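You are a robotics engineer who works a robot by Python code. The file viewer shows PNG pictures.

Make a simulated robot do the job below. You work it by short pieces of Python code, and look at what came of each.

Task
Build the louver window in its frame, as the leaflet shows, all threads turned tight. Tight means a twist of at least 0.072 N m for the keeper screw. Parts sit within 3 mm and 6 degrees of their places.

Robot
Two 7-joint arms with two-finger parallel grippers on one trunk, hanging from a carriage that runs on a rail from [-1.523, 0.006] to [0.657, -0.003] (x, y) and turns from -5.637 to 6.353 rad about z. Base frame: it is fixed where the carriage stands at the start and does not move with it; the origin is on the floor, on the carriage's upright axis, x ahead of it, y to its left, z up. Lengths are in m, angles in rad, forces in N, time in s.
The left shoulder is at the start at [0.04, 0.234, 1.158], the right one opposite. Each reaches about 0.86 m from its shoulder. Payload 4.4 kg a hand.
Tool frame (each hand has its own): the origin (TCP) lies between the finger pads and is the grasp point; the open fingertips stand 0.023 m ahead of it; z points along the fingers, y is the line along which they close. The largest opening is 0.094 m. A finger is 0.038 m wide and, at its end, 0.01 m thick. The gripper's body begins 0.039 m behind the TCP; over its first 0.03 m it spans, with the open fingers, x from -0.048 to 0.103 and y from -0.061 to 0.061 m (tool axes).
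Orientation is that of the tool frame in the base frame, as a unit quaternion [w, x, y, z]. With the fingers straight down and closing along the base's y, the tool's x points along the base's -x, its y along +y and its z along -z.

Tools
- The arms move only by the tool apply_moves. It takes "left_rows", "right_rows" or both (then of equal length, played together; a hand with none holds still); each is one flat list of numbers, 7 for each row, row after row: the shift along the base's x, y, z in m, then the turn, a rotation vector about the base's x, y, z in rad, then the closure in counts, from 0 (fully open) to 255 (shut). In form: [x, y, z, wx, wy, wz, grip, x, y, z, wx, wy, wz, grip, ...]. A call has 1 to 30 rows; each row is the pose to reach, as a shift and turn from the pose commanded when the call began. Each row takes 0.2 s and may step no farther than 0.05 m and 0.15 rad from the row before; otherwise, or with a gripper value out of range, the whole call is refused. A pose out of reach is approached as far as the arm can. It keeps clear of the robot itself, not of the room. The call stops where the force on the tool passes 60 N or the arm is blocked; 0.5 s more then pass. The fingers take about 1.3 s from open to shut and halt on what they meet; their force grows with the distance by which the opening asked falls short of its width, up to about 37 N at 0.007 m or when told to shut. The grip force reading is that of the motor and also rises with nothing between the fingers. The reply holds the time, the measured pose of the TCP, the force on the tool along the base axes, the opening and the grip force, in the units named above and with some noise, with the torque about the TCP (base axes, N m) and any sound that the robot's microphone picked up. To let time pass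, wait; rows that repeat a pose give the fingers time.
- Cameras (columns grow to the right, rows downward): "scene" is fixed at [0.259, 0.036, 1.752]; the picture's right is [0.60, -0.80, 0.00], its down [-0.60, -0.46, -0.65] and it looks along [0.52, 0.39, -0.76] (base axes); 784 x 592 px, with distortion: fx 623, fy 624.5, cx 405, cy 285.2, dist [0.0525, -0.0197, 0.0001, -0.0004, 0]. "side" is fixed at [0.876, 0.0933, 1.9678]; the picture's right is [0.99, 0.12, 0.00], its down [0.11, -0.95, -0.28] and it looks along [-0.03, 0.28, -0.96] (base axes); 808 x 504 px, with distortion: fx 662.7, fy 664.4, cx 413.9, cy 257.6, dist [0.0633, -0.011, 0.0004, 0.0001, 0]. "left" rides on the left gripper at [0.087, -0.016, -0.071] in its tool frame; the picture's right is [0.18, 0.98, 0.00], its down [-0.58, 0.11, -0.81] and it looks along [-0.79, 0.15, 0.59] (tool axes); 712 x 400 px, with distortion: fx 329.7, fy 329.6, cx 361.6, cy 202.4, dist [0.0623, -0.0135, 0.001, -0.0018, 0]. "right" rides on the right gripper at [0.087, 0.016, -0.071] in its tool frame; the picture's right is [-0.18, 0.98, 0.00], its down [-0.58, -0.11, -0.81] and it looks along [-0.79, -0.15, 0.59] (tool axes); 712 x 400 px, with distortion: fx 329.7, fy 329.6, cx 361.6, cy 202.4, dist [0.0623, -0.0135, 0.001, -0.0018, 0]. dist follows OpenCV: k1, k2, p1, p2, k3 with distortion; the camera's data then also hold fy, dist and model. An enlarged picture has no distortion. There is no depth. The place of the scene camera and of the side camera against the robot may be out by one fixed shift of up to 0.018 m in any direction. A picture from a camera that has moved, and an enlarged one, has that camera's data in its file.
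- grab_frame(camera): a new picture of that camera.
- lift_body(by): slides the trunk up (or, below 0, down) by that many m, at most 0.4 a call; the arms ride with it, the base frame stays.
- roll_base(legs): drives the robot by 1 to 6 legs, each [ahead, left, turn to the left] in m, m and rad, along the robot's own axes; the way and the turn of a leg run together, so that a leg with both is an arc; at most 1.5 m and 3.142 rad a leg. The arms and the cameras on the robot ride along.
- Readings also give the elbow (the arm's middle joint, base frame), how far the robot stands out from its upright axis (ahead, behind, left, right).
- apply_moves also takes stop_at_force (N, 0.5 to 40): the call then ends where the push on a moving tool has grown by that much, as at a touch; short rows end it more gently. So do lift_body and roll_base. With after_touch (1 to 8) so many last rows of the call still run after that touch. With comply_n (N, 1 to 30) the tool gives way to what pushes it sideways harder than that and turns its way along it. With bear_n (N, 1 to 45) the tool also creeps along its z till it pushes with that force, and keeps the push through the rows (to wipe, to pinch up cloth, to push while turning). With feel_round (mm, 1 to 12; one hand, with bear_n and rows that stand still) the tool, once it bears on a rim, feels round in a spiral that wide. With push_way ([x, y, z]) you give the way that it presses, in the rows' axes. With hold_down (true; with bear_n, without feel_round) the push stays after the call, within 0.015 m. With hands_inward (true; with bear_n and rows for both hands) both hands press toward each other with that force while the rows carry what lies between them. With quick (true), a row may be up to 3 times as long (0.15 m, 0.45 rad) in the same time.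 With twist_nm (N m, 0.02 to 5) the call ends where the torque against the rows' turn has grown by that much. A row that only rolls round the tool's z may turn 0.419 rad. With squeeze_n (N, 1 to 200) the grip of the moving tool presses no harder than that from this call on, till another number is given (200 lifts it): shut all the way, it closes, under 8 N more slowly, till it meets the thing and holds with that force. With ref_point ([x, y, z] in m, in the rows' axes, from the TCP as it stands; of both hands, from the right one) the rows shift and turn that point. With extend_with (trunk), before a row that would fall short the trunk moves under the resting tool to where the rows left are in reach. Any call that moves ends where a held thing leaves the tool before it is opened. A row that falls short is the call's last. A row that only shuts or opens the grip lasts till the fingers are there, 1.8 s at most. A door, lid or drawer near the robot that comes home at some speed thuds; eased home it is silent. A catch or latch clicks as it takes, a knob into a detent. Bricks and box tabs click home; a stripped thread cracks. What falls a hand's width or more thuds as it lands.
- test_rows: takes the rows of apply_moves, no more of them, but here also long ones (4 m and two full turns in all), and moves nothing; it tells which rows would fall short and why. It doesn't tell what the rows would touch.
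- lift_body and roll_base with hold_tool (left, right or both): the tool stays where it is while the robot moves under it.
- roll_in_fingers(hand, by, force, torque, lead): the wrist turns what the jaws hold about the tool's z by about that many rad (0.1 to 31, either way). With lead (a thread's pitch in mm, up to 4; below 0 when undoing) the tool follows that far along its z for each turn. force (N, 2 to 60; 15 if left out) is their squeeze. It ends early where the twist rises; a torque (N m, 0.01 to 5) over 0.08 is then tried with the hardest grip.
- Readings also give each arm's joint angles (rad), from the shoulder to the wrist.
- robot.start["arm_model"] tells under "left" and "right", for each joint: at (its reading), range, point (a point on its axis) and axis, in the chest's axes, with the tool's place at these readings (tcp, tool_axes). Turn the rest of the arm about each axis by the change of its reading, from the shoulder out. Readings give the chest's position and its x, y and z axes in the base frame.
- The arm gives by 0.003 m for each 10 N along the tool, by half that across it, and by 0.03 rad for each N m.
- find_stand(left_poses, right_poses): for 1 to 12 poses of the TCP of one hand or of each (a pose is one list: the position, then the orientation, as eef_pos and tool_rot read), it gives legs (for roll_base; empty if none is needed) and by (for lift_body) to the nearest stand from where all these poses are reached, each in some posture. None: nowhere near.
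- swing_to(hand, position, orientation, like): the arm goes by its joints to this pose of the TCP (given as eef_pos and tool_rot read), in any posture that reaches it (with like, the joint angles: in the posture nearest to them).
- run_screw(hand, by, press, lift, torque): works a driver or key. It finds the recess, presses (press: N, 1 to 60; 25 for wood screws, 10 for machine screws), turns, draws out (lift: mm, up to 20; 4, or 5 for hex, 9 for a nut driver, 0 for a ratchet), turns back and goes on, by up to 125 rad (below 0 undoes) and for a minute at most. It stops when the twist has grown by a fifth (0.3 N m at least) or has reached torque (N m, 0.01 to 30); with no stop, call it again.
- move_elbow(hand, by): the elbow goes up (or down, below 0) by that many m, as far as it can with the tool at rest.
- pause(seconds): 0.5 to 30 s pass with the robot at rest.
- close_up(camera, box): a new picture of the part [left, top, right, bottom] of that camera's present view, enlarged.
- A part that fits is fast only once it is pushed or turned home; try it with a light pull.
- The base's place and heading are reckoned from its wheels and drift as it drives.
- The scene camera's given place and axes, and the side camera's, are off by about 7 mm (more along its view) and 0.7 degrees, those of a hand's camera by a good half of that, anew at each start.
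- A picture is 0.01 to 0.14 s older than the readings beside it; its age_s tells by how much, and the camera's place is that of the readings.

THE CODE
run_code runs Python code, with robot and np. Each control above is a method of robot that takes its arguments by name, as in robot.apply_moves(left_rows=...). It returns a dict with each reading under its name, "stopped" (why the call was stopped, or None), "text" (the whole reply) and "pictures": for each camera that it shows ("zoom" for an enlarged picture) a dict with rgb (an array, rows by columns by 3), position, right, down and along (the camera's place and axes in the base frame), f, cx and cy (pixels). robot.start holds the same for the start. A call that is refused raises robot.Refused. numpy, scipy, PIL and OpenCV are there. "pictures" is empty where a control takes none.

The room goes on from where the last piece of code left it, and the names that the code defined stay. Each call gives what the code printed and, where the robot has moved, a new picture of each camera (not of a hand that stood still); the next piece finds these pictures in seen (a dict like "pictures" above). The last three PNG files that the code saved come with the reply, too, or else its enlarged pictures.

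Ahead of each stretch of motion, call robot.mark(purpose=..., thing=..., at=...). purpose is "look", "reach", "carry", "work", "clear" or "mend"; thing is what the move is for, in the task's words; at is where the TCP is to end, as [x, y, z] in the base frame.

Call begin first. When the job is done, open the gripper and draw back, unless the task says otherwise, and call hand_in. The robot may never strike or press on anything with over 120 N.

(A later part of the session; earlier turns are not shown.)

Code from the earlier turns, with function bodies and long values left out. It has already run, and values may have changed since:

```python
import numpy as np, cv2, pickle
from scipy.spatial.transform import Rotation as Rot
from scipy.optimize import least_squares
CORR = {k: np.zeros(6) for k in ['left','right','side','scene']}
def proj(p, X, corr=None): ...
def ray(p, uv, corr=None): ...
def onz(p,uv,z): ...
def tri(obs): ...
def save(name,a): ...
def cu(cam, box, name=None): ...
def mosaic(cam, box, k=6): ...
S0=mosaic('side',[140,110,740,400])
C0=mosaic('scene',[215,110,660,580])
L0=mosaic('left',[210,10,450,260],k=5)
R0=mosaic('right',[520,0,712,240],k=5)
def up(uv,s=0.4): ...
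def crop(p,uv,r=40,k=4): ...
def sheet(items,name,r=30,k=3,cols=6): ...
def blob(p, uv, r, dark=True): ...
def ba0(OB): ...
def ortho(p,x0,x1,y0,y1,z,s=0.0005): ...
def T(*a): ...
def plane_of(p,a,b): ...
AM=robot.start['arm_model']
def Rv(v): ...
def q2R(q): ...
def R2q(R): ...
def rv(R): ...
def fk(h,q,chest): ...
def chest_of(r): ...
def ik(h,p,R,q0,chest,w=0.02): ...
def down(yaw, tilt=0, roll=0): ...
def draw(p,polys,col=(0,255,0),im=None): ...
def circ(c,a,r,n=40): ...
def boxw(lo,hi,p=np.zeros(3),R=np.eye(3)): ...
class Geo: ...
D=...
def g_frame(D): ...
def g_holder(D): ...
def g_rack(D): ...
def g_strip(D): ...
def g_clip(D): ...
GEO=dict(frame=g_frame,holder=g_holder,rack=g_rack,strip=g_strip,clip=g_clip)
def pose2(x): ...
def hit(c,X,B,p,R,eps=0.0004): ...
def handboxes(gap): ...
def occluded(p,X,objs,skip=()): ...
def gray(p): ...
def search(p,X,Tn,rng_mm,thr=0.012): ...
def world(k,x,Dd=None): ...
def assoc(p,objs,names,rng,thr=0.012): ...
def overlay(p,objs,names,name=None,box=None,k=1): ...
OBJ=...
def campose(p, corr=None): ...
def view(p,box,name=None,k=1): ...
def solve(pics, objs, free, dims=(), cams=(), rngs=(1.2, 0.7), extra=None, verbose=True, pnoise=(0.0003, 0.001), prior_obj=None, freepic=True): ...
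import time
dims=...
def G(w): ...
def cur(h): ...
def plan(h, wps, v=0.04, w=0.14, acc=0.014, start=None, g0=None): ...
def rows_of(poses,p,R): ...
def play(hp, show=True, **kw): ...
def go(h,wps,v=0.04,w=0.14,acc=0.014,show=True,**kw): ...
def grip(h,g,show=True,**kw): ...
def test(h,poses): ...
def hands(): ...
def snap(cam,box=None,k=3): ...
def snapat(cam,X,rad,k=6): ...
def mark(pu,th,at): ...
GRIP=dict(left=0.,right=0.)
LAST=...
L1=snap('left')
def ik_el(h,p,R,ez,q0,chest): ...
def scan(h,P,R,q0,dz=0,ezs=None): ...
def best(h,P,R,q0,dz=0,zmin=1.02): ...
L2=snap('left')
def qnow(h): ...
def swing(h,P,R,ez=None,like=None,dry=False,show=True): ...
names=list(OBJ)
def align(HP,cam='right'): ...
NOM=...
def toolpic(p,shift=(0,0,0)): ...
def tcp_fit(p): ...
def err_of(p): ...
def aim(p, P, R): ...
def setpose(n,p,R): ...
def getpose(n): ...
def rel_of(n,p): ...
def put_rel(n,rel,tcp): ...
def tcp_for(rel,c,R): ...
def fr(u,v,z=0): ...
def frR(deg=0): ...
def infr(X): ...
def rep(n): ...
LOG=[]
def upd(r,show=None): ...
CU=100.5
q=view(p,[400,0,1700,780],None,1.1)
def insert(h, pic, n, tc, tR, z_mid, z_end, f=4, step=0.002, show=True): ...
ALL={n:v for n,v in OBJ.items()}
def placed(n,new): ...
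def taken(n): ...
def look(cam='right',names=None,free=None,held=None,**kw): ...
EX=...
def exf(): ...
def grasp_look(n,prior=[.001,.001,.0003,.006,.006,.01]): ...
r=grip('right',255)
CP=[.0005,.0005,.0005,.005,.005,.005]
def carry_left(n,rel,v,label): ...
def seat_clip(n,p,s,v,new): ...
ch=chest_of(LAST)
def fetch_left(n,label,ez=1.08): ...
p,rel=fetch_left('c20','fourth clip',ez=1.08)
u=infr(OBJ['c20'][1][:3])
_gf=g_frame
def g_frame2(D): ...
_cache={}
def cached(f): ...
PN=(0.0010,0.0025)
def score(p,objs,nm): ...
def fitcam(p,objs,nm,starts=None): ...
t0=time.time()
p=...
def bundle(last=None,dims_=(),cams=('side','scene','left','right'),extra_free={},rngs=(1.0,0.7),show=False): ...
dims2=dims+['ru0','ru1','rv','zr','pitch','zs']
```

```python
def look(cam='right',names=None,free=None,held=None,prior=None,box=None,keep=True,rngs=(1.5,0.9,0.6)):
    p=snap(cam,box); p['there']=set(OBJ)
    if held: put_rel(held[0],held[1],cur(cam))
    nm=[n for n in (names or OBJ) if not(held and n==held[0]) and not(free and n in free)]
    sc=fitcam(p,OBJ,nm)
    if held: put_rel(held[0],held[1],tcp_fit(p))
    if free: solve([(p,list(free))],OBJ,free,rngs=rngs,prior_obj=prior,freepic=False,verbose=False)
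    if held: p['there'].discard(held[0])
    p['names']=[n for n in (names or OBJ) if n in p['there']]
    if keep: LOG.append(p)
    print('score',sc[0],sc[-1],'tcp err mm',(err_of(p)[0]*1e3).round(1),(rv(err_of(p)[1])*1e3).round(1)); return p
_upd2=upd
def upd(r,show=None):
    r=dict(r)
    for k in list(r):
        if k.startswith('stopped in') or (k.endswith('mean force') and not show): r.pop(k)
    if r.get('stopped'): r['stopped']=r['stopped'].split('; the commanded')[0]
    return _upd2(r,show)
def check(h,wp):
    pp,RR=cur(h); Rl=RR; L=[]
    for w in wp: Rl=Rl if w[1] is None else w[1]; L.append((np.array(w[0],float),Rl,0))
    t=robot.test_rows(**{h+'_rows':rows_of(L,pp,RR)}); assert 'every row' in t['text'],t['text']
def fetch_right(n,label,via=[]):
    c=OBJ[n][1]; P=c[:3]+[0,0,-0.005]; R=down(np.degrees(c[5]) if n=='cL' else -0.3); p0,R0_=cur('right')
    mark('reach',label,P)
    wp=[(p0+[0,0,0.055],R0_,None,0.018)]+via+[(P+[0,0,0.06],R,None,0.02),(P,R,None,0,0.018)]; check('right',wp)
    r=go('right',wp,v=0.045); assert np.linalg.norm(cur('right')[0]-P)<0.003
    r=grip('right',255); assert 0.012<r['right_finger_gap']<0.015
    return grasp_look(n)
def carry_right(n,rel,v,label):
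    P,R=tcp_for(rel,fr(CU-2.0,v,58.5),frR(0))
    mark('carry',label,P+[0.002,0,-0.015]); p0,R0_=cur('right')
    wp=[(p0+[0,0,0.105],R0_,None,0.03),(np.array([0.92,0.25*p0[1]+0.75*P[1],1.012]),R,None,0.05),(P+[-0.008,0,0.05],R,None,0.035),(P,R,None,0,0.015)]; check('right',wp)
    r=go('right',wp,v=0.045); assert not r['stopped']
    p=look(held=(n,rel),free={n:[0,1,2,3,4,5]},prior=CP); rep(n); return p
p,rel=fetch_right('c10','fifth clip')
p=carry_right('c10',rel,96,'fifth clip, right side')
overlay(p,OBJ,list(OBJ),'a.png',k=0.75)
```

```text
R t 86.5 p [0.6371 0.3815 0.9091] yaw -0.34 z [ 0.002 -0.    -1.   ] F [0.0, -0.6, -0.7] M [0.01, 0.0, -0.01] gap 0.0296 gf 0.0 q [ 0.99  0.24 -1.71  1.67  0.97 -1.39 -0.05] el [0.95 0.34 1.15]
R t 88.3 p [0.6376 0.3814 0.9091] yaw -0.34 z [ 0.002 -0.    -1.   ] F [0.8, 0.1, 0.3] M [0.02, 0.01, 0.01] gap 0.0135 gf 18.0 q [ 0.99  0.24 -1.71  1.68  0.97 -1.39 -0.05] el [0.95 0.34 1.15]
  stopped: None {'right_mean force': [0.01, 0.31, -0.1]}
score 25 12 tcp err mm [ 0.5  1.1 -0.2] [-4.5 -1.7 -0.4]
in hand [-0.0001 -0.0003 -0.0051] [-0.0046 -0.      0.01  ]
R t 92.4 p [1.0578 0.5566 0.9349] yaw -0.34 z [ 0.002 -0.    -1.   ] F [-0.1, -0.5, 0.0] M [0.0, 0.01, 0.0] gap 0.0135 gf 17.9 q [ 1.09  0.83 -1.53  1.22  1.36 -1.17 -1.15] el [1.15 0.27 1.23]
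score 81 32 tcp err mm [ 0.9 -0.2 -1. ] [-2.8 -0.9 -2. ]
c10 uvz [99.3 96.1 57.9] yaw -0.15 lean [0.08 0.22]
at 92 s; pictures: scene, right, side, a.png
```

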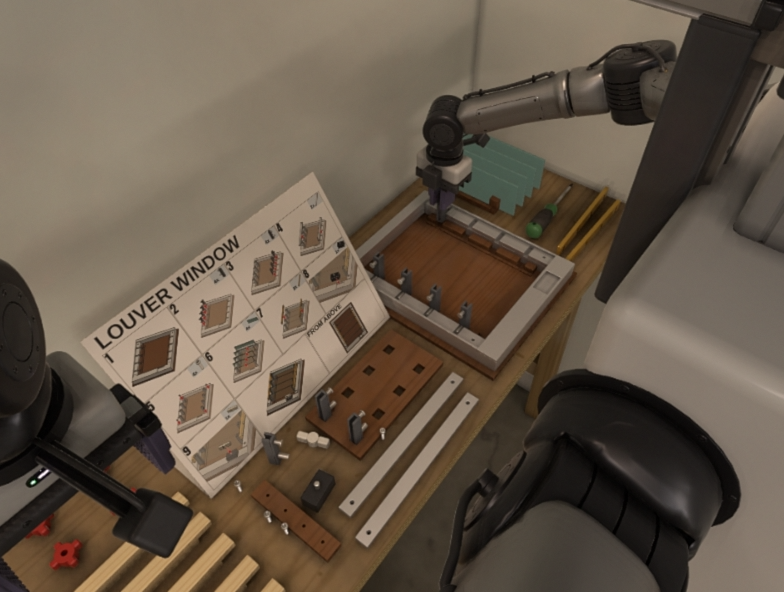

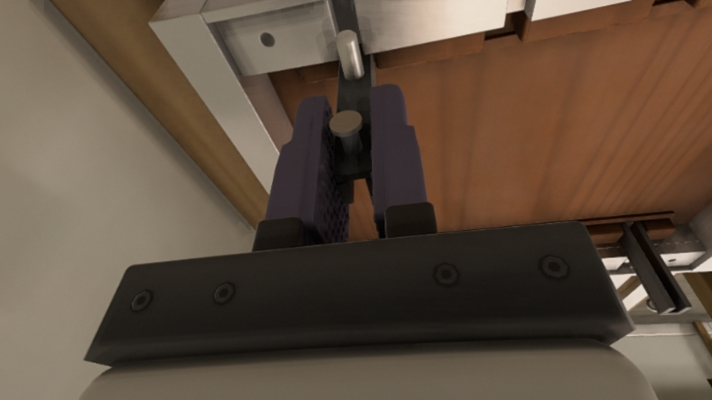

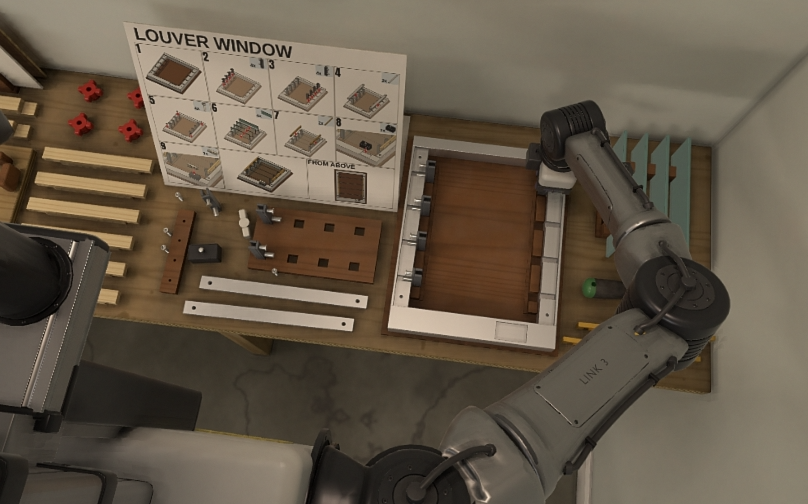

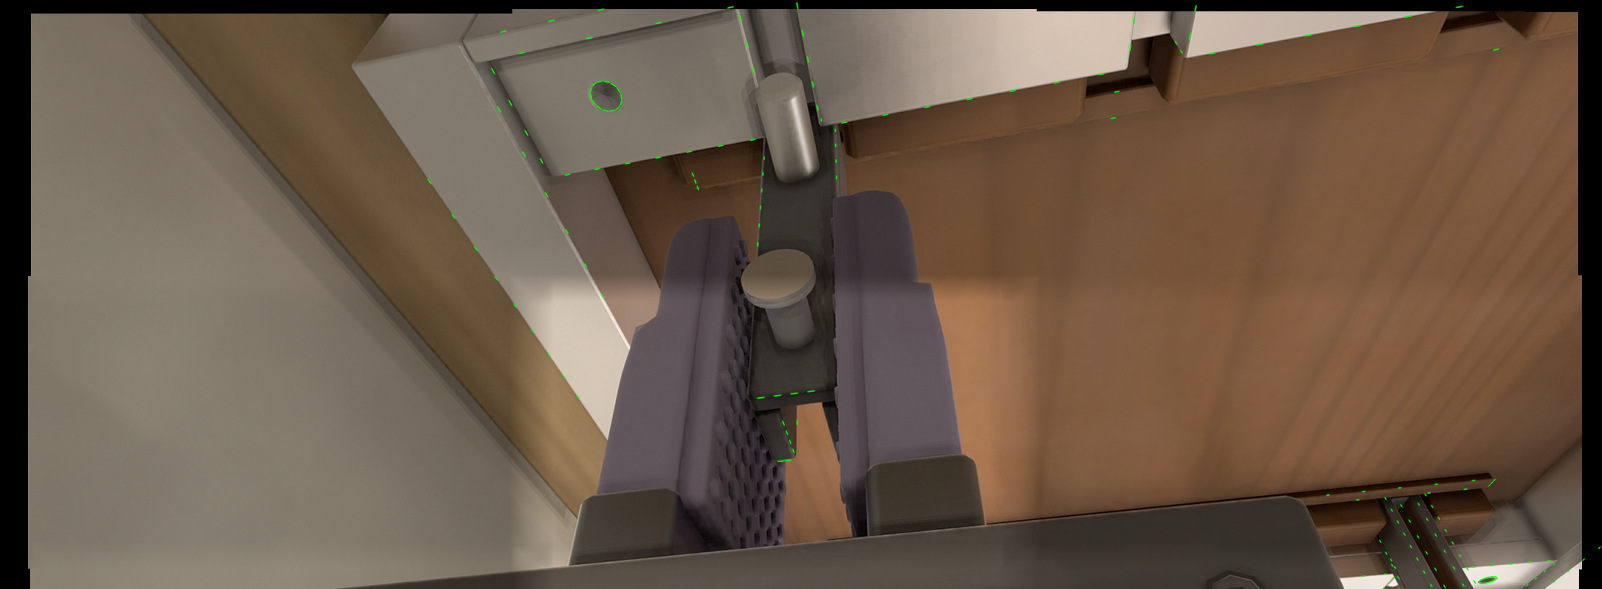

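```python
ok=seat_clip('c10',p,1,96,'R4'); print(ok); assert ok
via=[((0.90,0.46,0.985),None,None,0.05)]
p,rel=fetch_right('c00','sixth clip',via)
p=carry_right('c00',rel,32,'sixth clip, right side')
u=infr(OBJ['c00'][1][:3]); assert abs(u[0]-98.5)<3 and abs(u[1]-32)<3.5
print(seat_clip('c00',p,1,32,'R3'))
```

```text
R t 95.1 p [1.059  0.5579 0.9184] yaw -0.34 z [ 0.002 -0.    -1.   ] F [0.0, 0.0, 1.3] M [-0.05, 0.01, 0.04] gap 0.0135 gf 18.3 q [ 1.06  0.81 -1.53  1.18  1.36 -1.14 -1.18] el [1.14 0.27 1.22]
  stopped: stopped in row 10 (right hand): the force on the tool changed by as much as was asked {}
score 73 43 tcp err mm [ 0.8 -0.8  0.7] [-2.3 -0.1 -1.2]
c10 uvz [100.4  96.7  42.9] yaw -0.11 lean [0.12 0.21]
score 72 40 tcp err mm [ 0.8 -0.7  0.6] [-2.5 -0.2 -1.1]
R4 uvz [100.4  96.5  42.8] yaw 0.42 lean [ 0.07 -0.09]
True
R t 99.8 p [0.5851 0.3807 0.9095] yaw 0.11 z [ 0.004  0.002 -1.   ] F [1.0, -0.5, 1.0] M [-0.01, -0.01, -0.04] gap 0.0297 gf 0.0 q [ 0.95  0.1  -1.66  1.55  0.95 -1.43 -0.07] el [0.9  0.34 1.14]
R t 101.5 p [0.5842 0.3819 0.9102] yaw 0.11 z [ 0.004  0.002 -1.   ] F [1.0, -0.1, -0.4] M [0.01, -0.01, -0.02] gap 0.0137 gf 18.7 q [ 0.95  0.1  -1.66  1.56  0.95 -1.43 -0.06] el [0.9  0.34 1.14]
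  stopped: None {'right_mean force': [0.06, 0.04, 0.25]}
score 48 47 tcp err mm [0.3 0.9 0.1] [-2.2 -0.4  0.1]
in hand [-0.0006 -0.0004 -0.0038] [-0.0003  0.      0.0061]
R t 103.6 p [0.7262 0.4183 1.0141] yaw -0.23 z [-0.002  0.004 -1.   ] F [0.0, -0.2, 0.6] M [0.02, 0.0, -0.04] gap 0.0001 gf 28.8 q [ 1.1   0.49 -1.54  1.92  1.11 -1.53 -0.16] el [1.05 0.34 1.2 ]
  stopped: stopped in row 9 (right hand): the held thing left the tool {}
Traceback (most recent call last):
  File "code43", line 5, in <module>
    p=carry_right('c00',rel,32,'sixth clip, right side')
  File "code42", line 36, in carry_right
    r=go('right',wp,v=0.045); assert not r['stopped']
                                     ^^^^^^^^^^^^^^^^
AssertionError
at 104 s; pictures: scene, right, side, a.png
```

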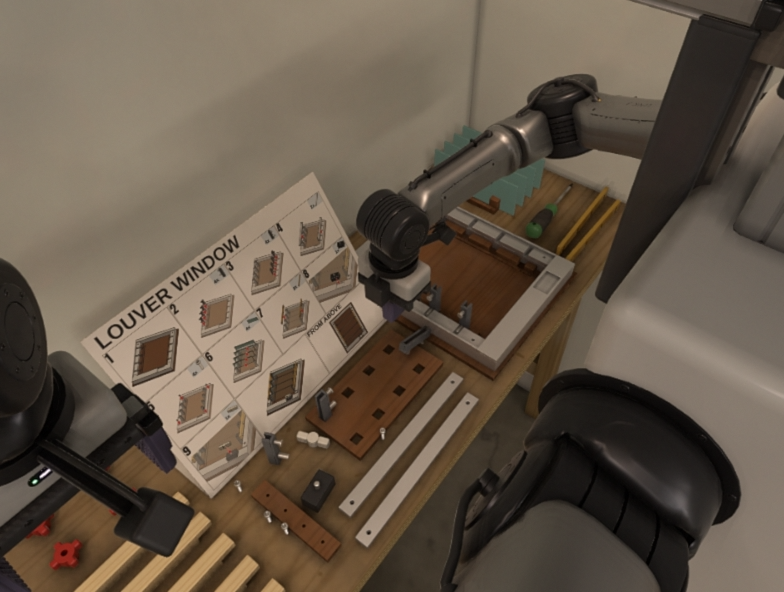

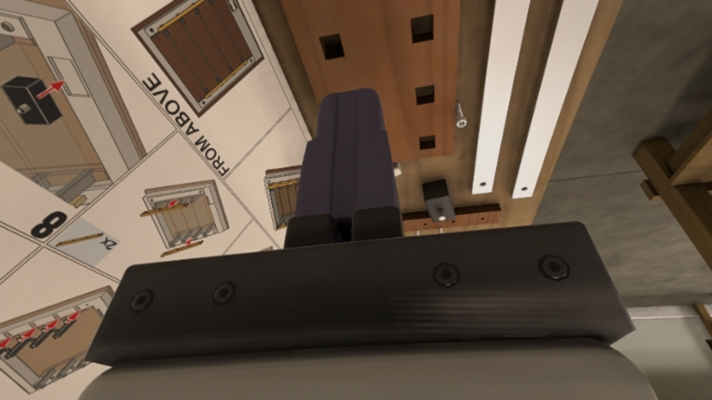

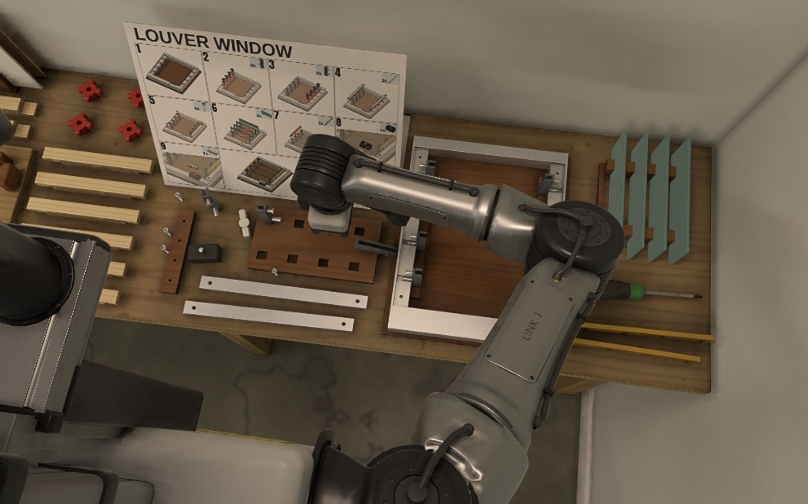

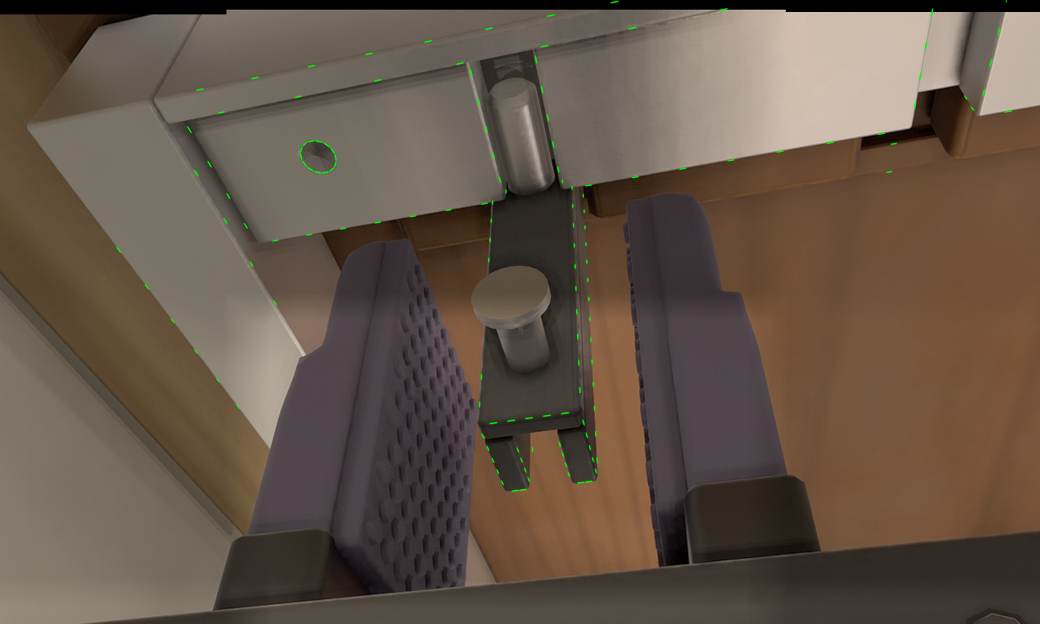

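```python
print(r['text'] if False else LAST['text'])
SD=snapat('side',[[0.74,0.40,0.86],[0.83,0.40,0.86]],28); CD=snapat('scene',[[0.74,0.40,0.86],[0.83,0.40,0.86]],32)
V1=view(SD,[0,0,SD['rgb'].shape[1],SD['rgb'].shape[0]],'a.png',2); V2=view(CD,[0,0,CD['rgb'].shape[1],CD['rgb'].shape[0]],'b.png',2)
```

```text
time_s: 103.6
left_eef_pos: [0.2637, 0.306, 1.3517]
left_tool_rot: [-0.001, -0.7, 0.714, 0.001]
left_force: [-0.3, -0.3, 0.3]
left_ft_torque: [0.01, -0.01, -0.01]
left_finger_gap: 0.0941
left_gripper_force: 0.0
left_joint angles: [0.272, 2.009, 0.016, 2.311, 2.087, -1.504, 0.665]
left_elbow: [0.0786, 0.0375, 1.5179]
right_eef_pos: [0.7262, 0.4183, 1.0141]
right_tool_rot: [-0.002, 1.0, -0.002, -0.001]
right_force: [0.0, -0.2, 0.6]
right_ft_torque: [0.02, 0.0, -0.04]
right_finger_gap: 0.0001
right_gripper_force: 28.8
right_joint angles: [1.101, 0.492, -1.538, 1.92, 1.114, -1.534, -0.157]
right_elbow: [1.0454, 0.3355, 1.2049]
right joints allow a turn about the tool's z of: [3.491, -2.967]
trunk travel left (down, up): [-0.574, 0.196]
robot x, y, heading: [0.6504, -0.0039, 1.552]
stands out: [0.47, 0.094, 0.658, 0.445]
chest position: [0.6523, -0.0018, 1.3569]
chest axes: [[0.02, 0.9998, -0.0001], [-0.9998, 0.02, 0.0013], [0.0013, 0.0001, 1.0]]
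stopped in row 9 (right hand): the held thing left the tool; the commanded pose is now the measured one
at 104 s; pictures: a.png, b.png
```

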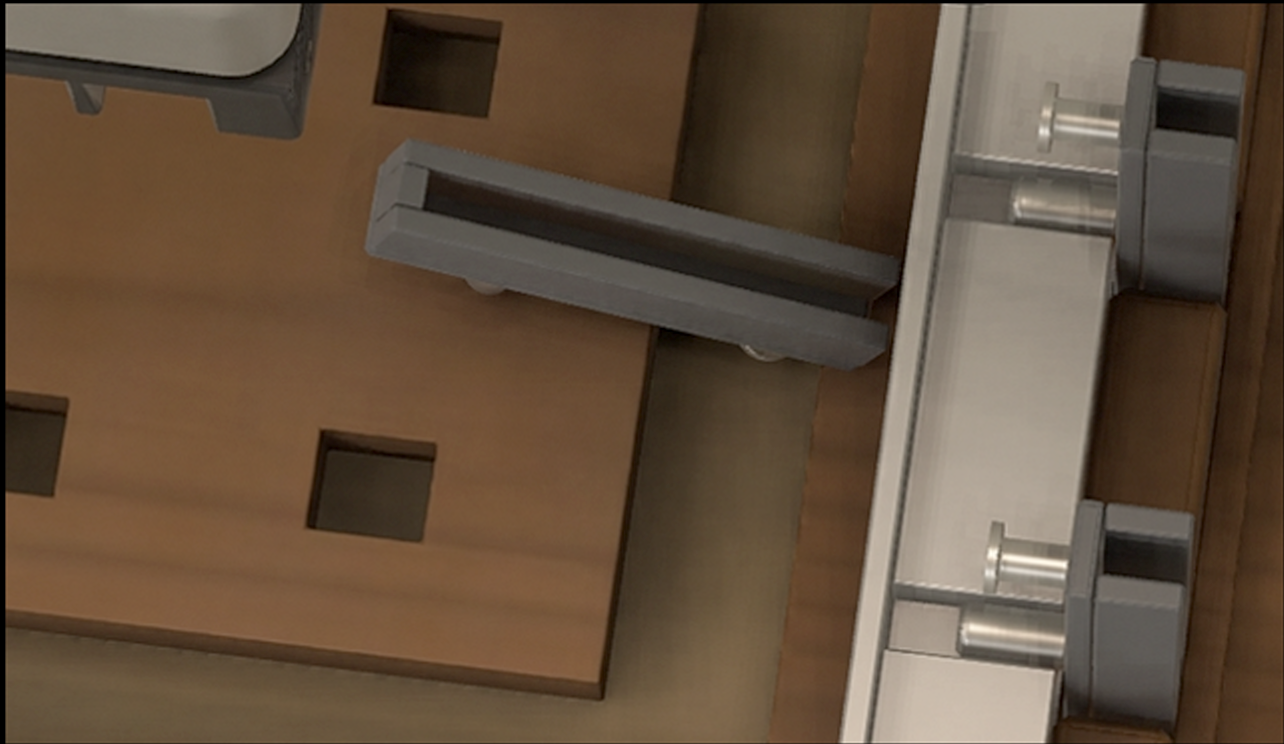

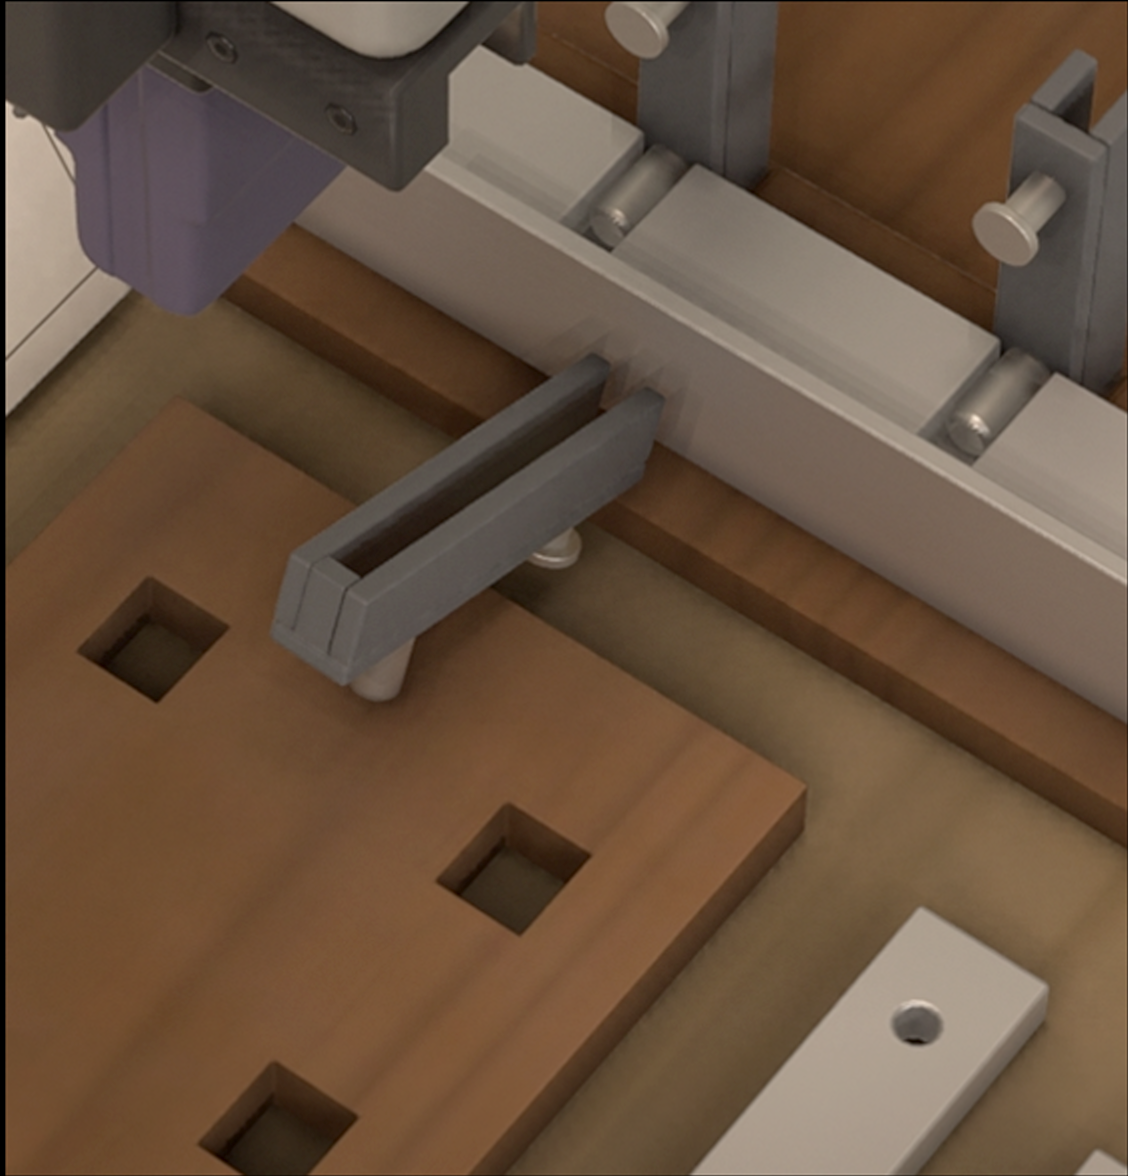

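```python
pts=[T(V1,a,V2,b) for a,b in [((408,140),(293,556)),((394,207),(366,597)),((897,257),(594,351)),((886,325),(664,397)),((364,250),(345,684))]]
for x in pts: print(x)
ff,fn,tf,tn,fb=[x[0] for x in pts]
zc=(tf+tn-ff-fn)/2; print('len',np.linalg.norm(zc)); zc/=np.linalg.norm(zc); yc=(tf+ff-tn-fn); yc-=zc*(yc@zc); yc/=np.linalg.norm(yc); xc=np.cross(yc,zc)
Rc=np.array([xc,yc,zc]).T; print(Rc)
def setpose(n,p,R):
    z=R[:,2]; ax=np.cross([0,0,1],z); s=np.linalg.norm(ax); t=ax/s*np.arctan2(s,z[2]) if s>1e-9 else np.zeros(3)
    Q=Rv(t).T@R; OBJ[n][1]=np.r_[p,t[0],t[1],np.arctan2(Q[1,0],Q[0,0])]
setpose('c00',(tf+tn)/2+xc*0.0077,Rc)
_gc=g_clip
def g_clip2(D):
    P,Tn,B=_gc(D); d=type('d',(),D); g=Geo()
    for x in(-d.cx,d.cx): g.seg((x,-d.cy,-d.ch),(x,d.cy,-d.ch),4,.15)
    for y in(-d.cy,d.cy): g.seg((-d.cx,y,-d.ch),(d.cx,y,-d.ch),4,.15)
    a,b,c=g.out(); return np.vstack([P,a]),np.vstack([Tn,b]),B
GEO['clip']=cached(g_clip2)
solve([(SD,['c00']),(CD,['c00'])],OBJ,{'c00':[0,1,2,3,4,5]},['ch'],rngs=(1.5,0.8,0.6)); c,Rc=getpose('c00'); print(c,Rc,D['ch'])
SA=snap('side',[150,180,400,340],6); CA=snap('scene',[220,380,480,570],6)
overlay(SA,OBJ,[n for n in OBJ if n[0] in 'cshr'],'a.png')
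overlay(CD,OBJ,['c00','L1','L2','frame'],'b.png',k=1.5)
def dif(p,q,box):
    return None
```

```text
(array([0.7486, 0.423 , 0.8892]), array([0.0002, 0.0002]))
(array([0.7485, 0.4114, 0.8904]), array([0.0013, 0.0013]))
(array([0.8183, 0.4212, 0.8654]), array([0.0003, 0.0003]))
(array([0.8182, 0.4098, 0.8645]), array([0.0016, 0.0016]))
(array([0.7431, 0.4099, 0.8759]), array([0.0003, 0.0003]))
len 0.07403831028248924
[[-0.3357  0.0189  0.9418]
 [-0.0074  0.9997 -0.0227]
 [-0.9419 -0.0145 -0.3354]]
fit [('side', 88, 0.54), ('scene', 90, 0.48)]
[0.816 0.415 0.857] [[-0.3428  0.0247  0.9391]
 [ 0.018   0.9996 -0.0197]
 [-0.9392  0.0101 -0.3431]] 74.69461950171888
at 104 s; pictures: a.png, b.png
```

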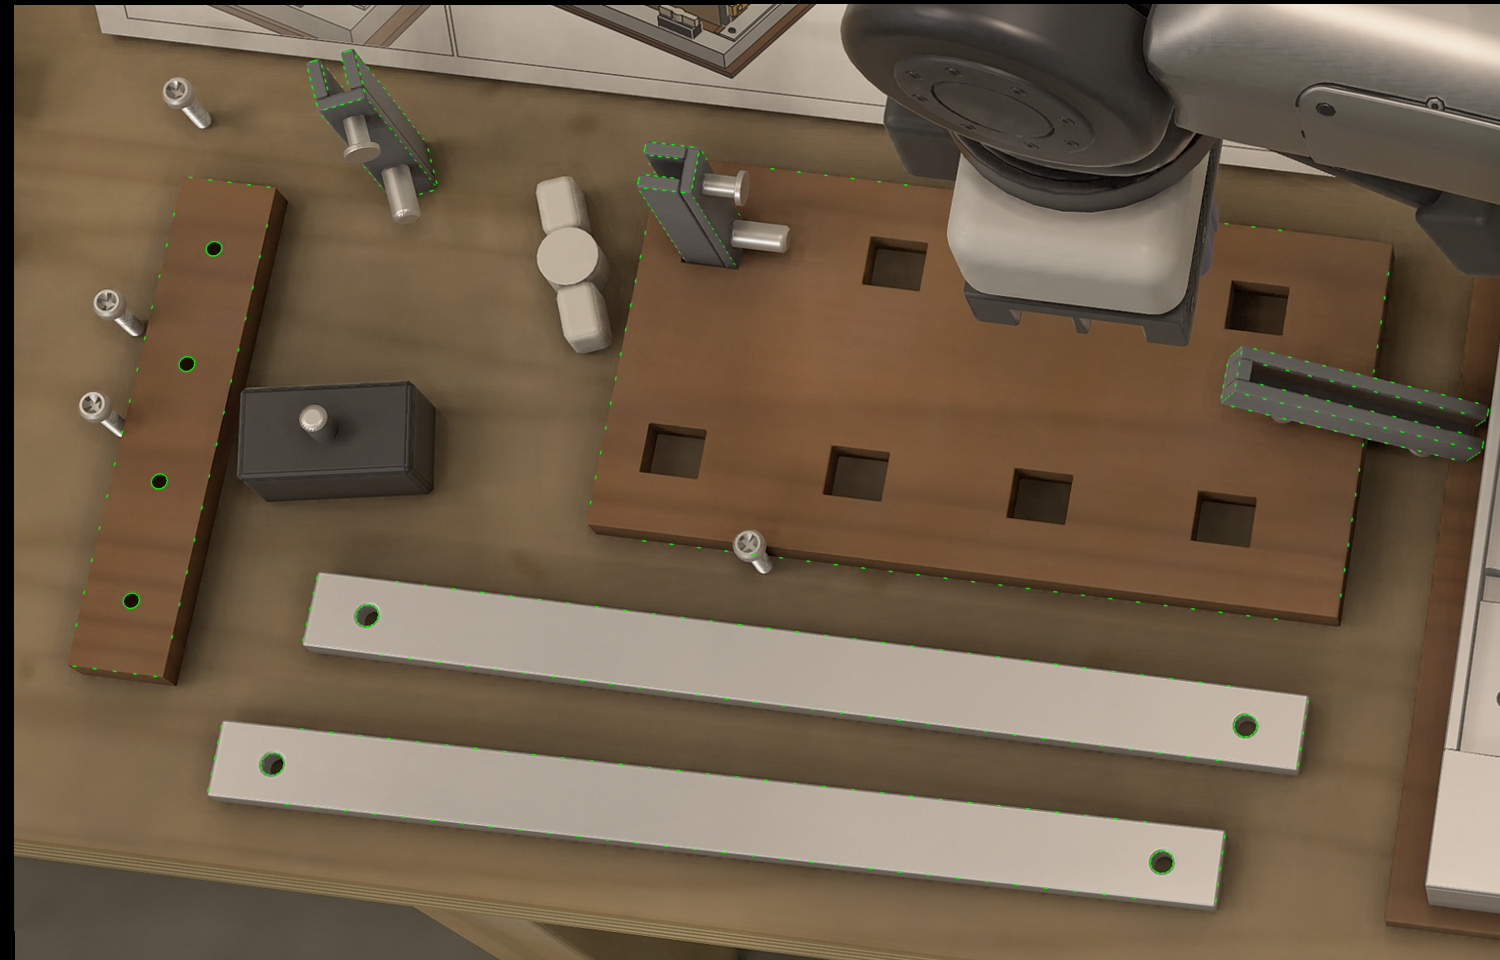

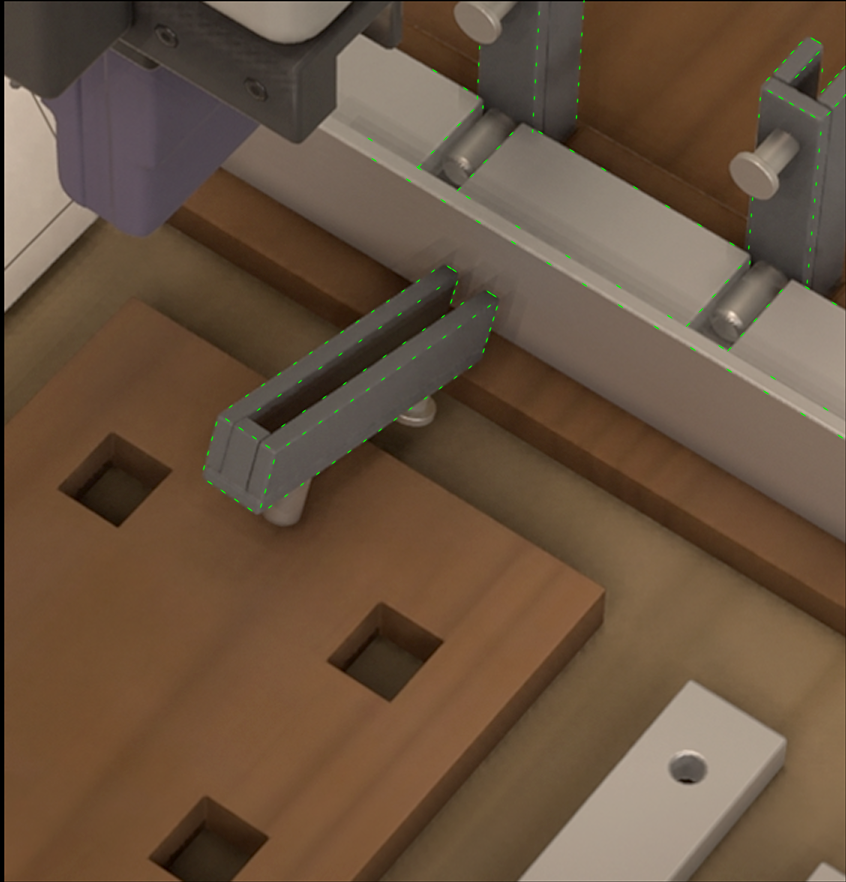

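```python
c,Rc=getpose('c00')
Rg=np.array([-Rc[:,2],Rc[:,1],Rc[:,0]]).T; print(np.linalg.det(Rg))
Rg=Rv(Rc[:,1]*np.radians(-5))@Rg
Pg=c-Rc[:,2]*0.060-Rc[:,0]*0.010; print(Pg,Rg)
Ppre=Pg+np.array([0,0,0.055])
wl=[((0.50,0.37,1.19),down(225),G(0.06),0.08),(Ppre+[-0.03,0,0.05],Rg,G(0.04),0.04),(Ppre,Rg,G(0.04))]
wr=[((0.99,0.42,1.17),down(0),G(0.032))]
check('right',wr); check('left',wl+[(Pg,Rg)])
Rh=frR(0)@Rc.T@Rg; Ph=np.array([0.86,0.40,1.13])+frR(0)@Rc.T@(Pg-c); print(Ph,Rh)
ch=chest_of(LAST)
q=qnow('left')
for P_,R_ in [(wl[0][0],wl[0][1]),(Pg,Rg),(Pg+[0,0,0.1],Rg),((Pg+Ph)/2+[0,0,0.07],Rv(rv(Rh@Rg.T)/2)@Rg),(Ph,Rh)]:
    q,e1,e2=ik('left',np.array(P_),R_,q,ch); print(q.round(2),round(e1,4),fk('left',q,ch)[2][[3,5]].round(3).tolist())
```

```text
0.9999999999999996
[0.7631 0.416  0.887 ] [[-0.9654  0.0247 -0.2596]
 [ 0.0212  0.9996  0.0162]
 [ 0.2599  0.0101 -0.9656]]
Traceback (most recent call last):
  File "code46", line 9, in <module>
    check('right',wr); check('left',wl+[(Pg,Rg)])
                       ~~~~~^^^^^^^^^^^^^^^^^^^^^
  File "code42", line 24, in check
    t=robot.test_rows(**{h+'_rows':rows_of(L,pp,RR)}); assert 'every row' in t['text'],t['text']
                                                              ^^^^^^^^^^^^^^^^^^^^^^^^
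AssertionError: left hand would fall short: row 2, 3, 4 (row 2: joint 1, 2 at its end (1 is at the shoulder); short by 0.273 m and 0.75 rad; the last pose is in reach with the trunk moved by -0.35 m; with extend_with the robot looks for a place from which the rows are in reach)
at 104 s; pictures: scene, side
```

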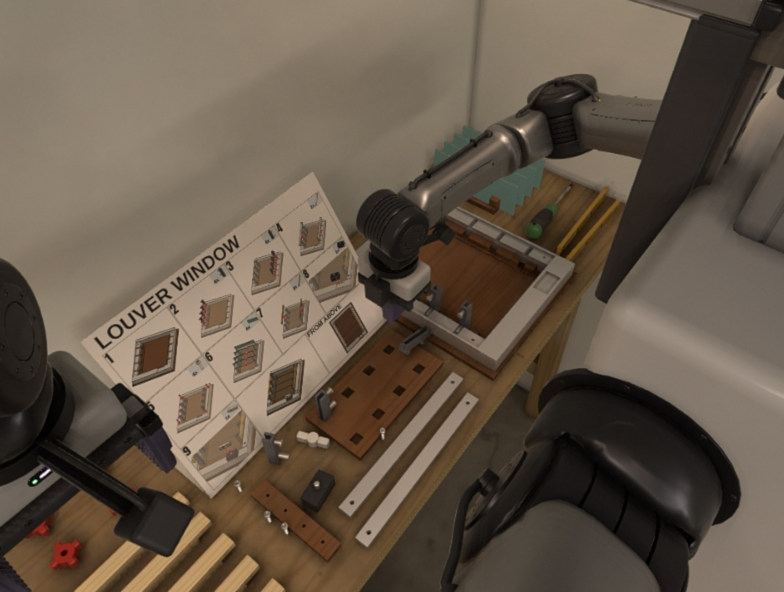

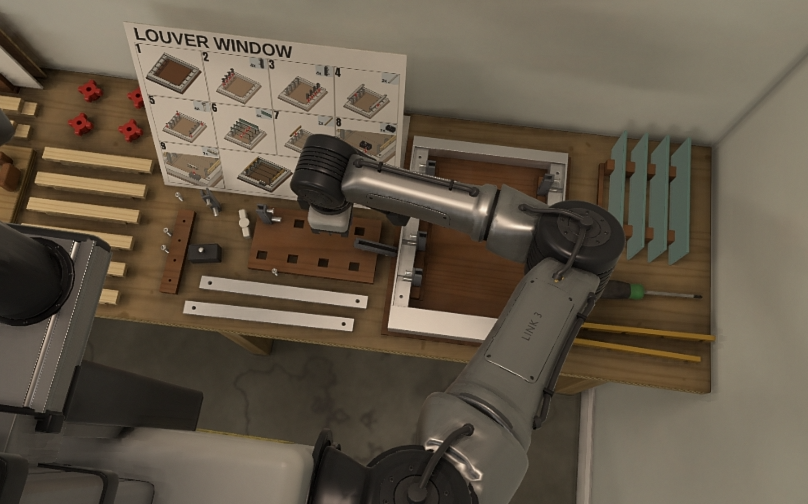

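```python
def sols(h,P,R,n=40,ch=None):
    ch=ch or chest_of(LAST); lo,hi=np.array(AM[h]['range']).T; rs=np.random.RandomState(0); out=[]
    for i in range(n):
        q0=rs.uniform(lo,hi)*0.8
        def f(q):
            a,b,_,_=fk(h,q,ch); return np.r_[(a-P)*10,rv(b@R.T),0.02*((q-(lo+hi)/2)/((hi-lo)/2))**3]
        s=least_squares(f,np.clip(q0,lo+.01,hi-.01),bounds=(lo,hi))
        if np.linalg.norm(s.fun[:6])<0.01 and not any(np.abs(s.x-o).max()<0.25 for o in out): out.append(s.x)
    for q in out: print(q.round(2),'margin %.2f'%np.minimum(q-lo,hi-q).min(),'elbow',fk(h,q,ch)[2][3].round(2))
    return out
def jpath(h,qa,qb,n=9):
    for t in np.linspace(0,1,n):
        a,Q,pts,_=fk(h,qa+(qb-qa)*t,chest_of(LAST)); print(a.round(3),'x',Q[:,0].round(2),'z',Q[:,2].round(2),'el',pts[3].round(2),'wr',pts[5].round(2))
Rh=frR(0)@Rc.T@Rg; Ph=np.array([0.86,0.40,1.13])+frR(0)@Rc.T@(Pg-c); print(Ph,Rh)
print('pick'); sp=sols('left',Ppre,Rg,24); print('hand'); sh=sols('left',Ph,Rh,24); print(qnow('left'))
```

```text
[0.85   0.4001 1.07  ] [[ 0.0872  0.0057  0.9962]
 [-0.0005  1.     -0.0057]
 [-0.9962  0.      0.0872]]
pick
[ 0.99 -0.09 -1.59  1.31 -2.19  1.71  3.  ] margin 0.00 elbow [0.49 0.35 1.15]
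[ 0.34 -0.4  -0.65  1.31  2.83  1.98  2.22] margin 0.00 elbow [0.58 0.18 1.05]
[ 1.14 -0.11 -1.81  1.31  1.17 -1.56 -0.05] margin 0.29 elbow [0.5  0.37 1.2 ]
hand
[ 0.95  0.21 -1.66  1.57 -2.55 -0.3  -2.79] margin 0.21 elbow [0.38 0.34 1.14]
[ 0.73  0.2  -1.37  1.57 -0.45  0.28  1.21] margin 0.60 elbow [0.38 0.3  1.08]
[ 0.43  0.07 -0.95  1.57  1.83 -0.58 -1.36] margin 0.47 elbow [0.42 0.21 1.02]
[ 0.272  2.009  0.016  2.311  2.087 -1.504  0.665]
at 104 s; pictures: none, as the robot has not moved
```

```python
qp=sp[2]; jpath('left',qnow('left'),qp,11)
ch=chest_of(LAST)
Rcl=frR(-25)@Rv([0,np.radians(15),0]); Ctop=np.array([0.84,0.38,1.11])
Rh=Rcl@Rc.T@Rg; Ph=Ctop+Rcl@Rc.T@(Pg-c)
ql,_,_=ik('left',Pg+[0,0,0.08],Rg,qp,ch); qh,e1,e2=ik('left',Ph,Rh,ql,ch); print(ql,qh,e1,e2); jpath('left',ql,qh,7)
Rr=Rcl@np.diag([1,-1,-1.]); Pr=Ctop-Rcl[:,2]*0.005; print(Pr)
qr,e1,e2=ik('right',Pr,Rr,qnow('right'),ch); print(qr,e1,e2)
```

```text
[0.265 0.306 1.351] x [-0.02 -1.    0.  ] z [-0. -0. -1.] el [0.08 0.04 1.52] wr [0.26 0.31 1.51]
[0.239 0.336 1.302] x [-0.01 -1.   -0.  ] z [ 0.16 -0.   -0.99] el [0.05 0.05 1.44] wr [0.21 0.34 1.46]
[0.237 0.366 1.238] x [-0.04 -1.    0.02] z [ 0.29 -0.03 -0.96] el [0.04 0.08 1.37] wr [0.19 0.37 1.39]
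[0.263 0.396 1.168] x [-0.12 -0.99  0.05] z [ 0.39 -0.09 -0.92] el [0.06 0.12 1.29] wr [0.2  0.41 1.32]
[0.316 0.422 1.102] x [-0.24 -0.97  0.07] z [ 0.43 -0.18 -0.88] el [0.09 0.17 1.24] wr [0.25 0.45 1.25]
[0.39  0.44  1.046] x [-0.41 -0.91  0.09] z [ 0.42 -0.27 -0.87] el [0.13 0.22 1.19] wr [0.32 0.48 1.19]
[0.474 0.447 1.002] x [-0.58 -0.81  0.09] z [ 0.35 -0.35 -0.87] el [0.19 0.27 1.16] wr [0.42 0.5  1.14]
[0.56  0.443 0.972] x [-0.76 -0.65  0.09] z [ 0.22 -0.38 -0.9 ] el [0.26 0.31 1.15] wr [0.52 0.51 1.12]
[0.638 0.433 0.952] x [-0.89 -0.44  0.11] z [ 0.05 -0.34 -0.94] el [0.34 0.35 1.15] wr [0.63 0.49 1.1 ]
[0.705 0.422 0.942] x [-0.96 -0.21  0.16] z [-0.12 -0.21 -0.97] el [0.42 0.37 1.17] wr [0.72 0.46 1.1 ]
[0.763 0.416 0.942] x [-0.97  0.02  0.26] z [-0.26  0.02 -0.97] el [0.5  0.37 1.2 ] wr [0.81 0.41 1.1 ]
[ 1.179  -0.095  -1.78    1.3621  1.1956 -1.598  -0.0314] [ 0.5532  0.0766 -0.918   1.4831  1.762  -1.1257 -1.2661] 1.733426290545952e-05 0.0009279468568601228
[0.763 0.416 0.967] x [-0.97  0.02  0.26] z [-0.26  0.02 -0.97] el [0.49 0.38 1.21] wr [0.81 0.41 1.12]
[0.792 0.381 0.968] x [-0.99  0.16  0.02] z [-0.05 -0.2  -0.98] el [0.48 0.37 1.18] wr [0.8  0.41 1.13]
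[0.817 0.357 0.98 ] x [-0.94  0.22 -0.27] z [ 0.17 -0.39 -0.91] el [0.47 0.35 1.15] wr [0.79 0.42 1.13]
[0.834 0.346 0.999] x [-0.81  0.21 -0.55] z [ 0.39 -0.51 -0.77] el [0.46 0.33 1.12] wr [0.77 0.43 1.12]
[0.841 0.35  1.021] x [-0.62  0.15 -0.77] z [ 0.59 -0.56 -0.58] el [0.45 0.31 1.09] wr [0.74 0.44 1.12]
[0.836 0.366 1.04 ] x [-0.39  0.1  -0.92] z [ 0.76 -0.52 -0.38] el [0.43 0.28 1.07] wr [0.71 0.45 1.1 ]
[0.817 0.391 1.055] x [-0.16  0.07 -0.98] z [ 0.89 -0.42 -0.17] el [0.42 0.26 1.05] wr [0.67 0.46 1.08]
[0.8388 0.3806 1.1052]
[ 1.0873  0.9602 -1.3336  2.3105  1.2169 -1.3736  0.162 ] 1.0254314346554377e-05 0.00022002518813268708
at 104 s; pictures: none, as the robot has not moved
```

```python
mark('mend','fallen clip: right hand makes room',[0.98,0.34,1.19])
Pw=Pr+Rcl[:,2]*0.07+np.array([0.10,0,0.01]); print(Pw)
pl,Rl=cur('left')
a=plan('right',[(Pw,Rr,G(0.032))],v=0.045); check('right',[(Pw,Rr)])
GRIP['right']=G(0.032); a=[(x,y,G(0.032)) for x,y,_ in a]
r=play({'right':a,'left':[(pl,Rl,G(0.042))]})
mark('mend','fallen clip: left hand reaches it',Pg)
Ppre=Pg+np.array([0,0,0.08]); qp,_,_=ik('left',Ppre,Rg,qp,chest_of(LAST))
r=swing('left',Ppre,Rg,like=qp)
LP=snap('left'); LB=snap('left',[80,40,620,330],k=3)
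for p_ in (L1,L2,LP): campose(p_)
NOM['left']=(np.mean([p_['tcp'][1].T@(p_['position']-p_['tcp'][0]) for p_ in (L1,L2,LP)],0), Rot.from_matrix([p_['tcp'][1].T@p_['_R'] for p_ in (L1,L2,LP)]).mean().as_matrix())
overlay(LP,OBJ,list(OBJ),'a.png',k=0.75); B2=view(LB,[0,0,1620,870],'b.png',k=0.95); B1=view(L2,[190,130,1940,790],'c.png',k=0.85)
```

```text
[0.9552 0.3728 1.1828]
R t 105.9 p [0.9575 0.3717 1.1841] yaw -25.40 z [-0.233  0.112 -0.966] F [0.6, 0.1, 0.5] M [-0.03, 0.0, 0.02] gap 0.0319 gf 0.0 q [ 1.19  1.31 -1.2   2.32  1.54 -1.38 -0.16] el [1.25 0.15 1.32]
L t 105.9 p [0.2652 0.3053 1.3522] yaw -91.21 z [-0.001 -0.001 -1.   ] F [-1.3, -0.8, 1.0] M [0.01, 0.01, -0.02] gap 0.042 gf 0.0 q [ 0.27  2.01  0.02  2.31  2.09 -1.5   0.66] el [0.08 0.04 1.52]
L t 110.8 p [0.7635 0.4161 0.9668] yaw 178.77 z [-0.26   0.011 -0.966] F [0.1, -0.1, -0.2] M [-0.02, 0.0, 0.03] gap 0.042 gf 0.2 q [ 1.16 -0.09 -1.76  1.36  1.18 -1.61 -0.04] el [0.49 0.38 1.21]
at 111 s; pictures: scene, right, left, side, a.png, b.png, c.png
```

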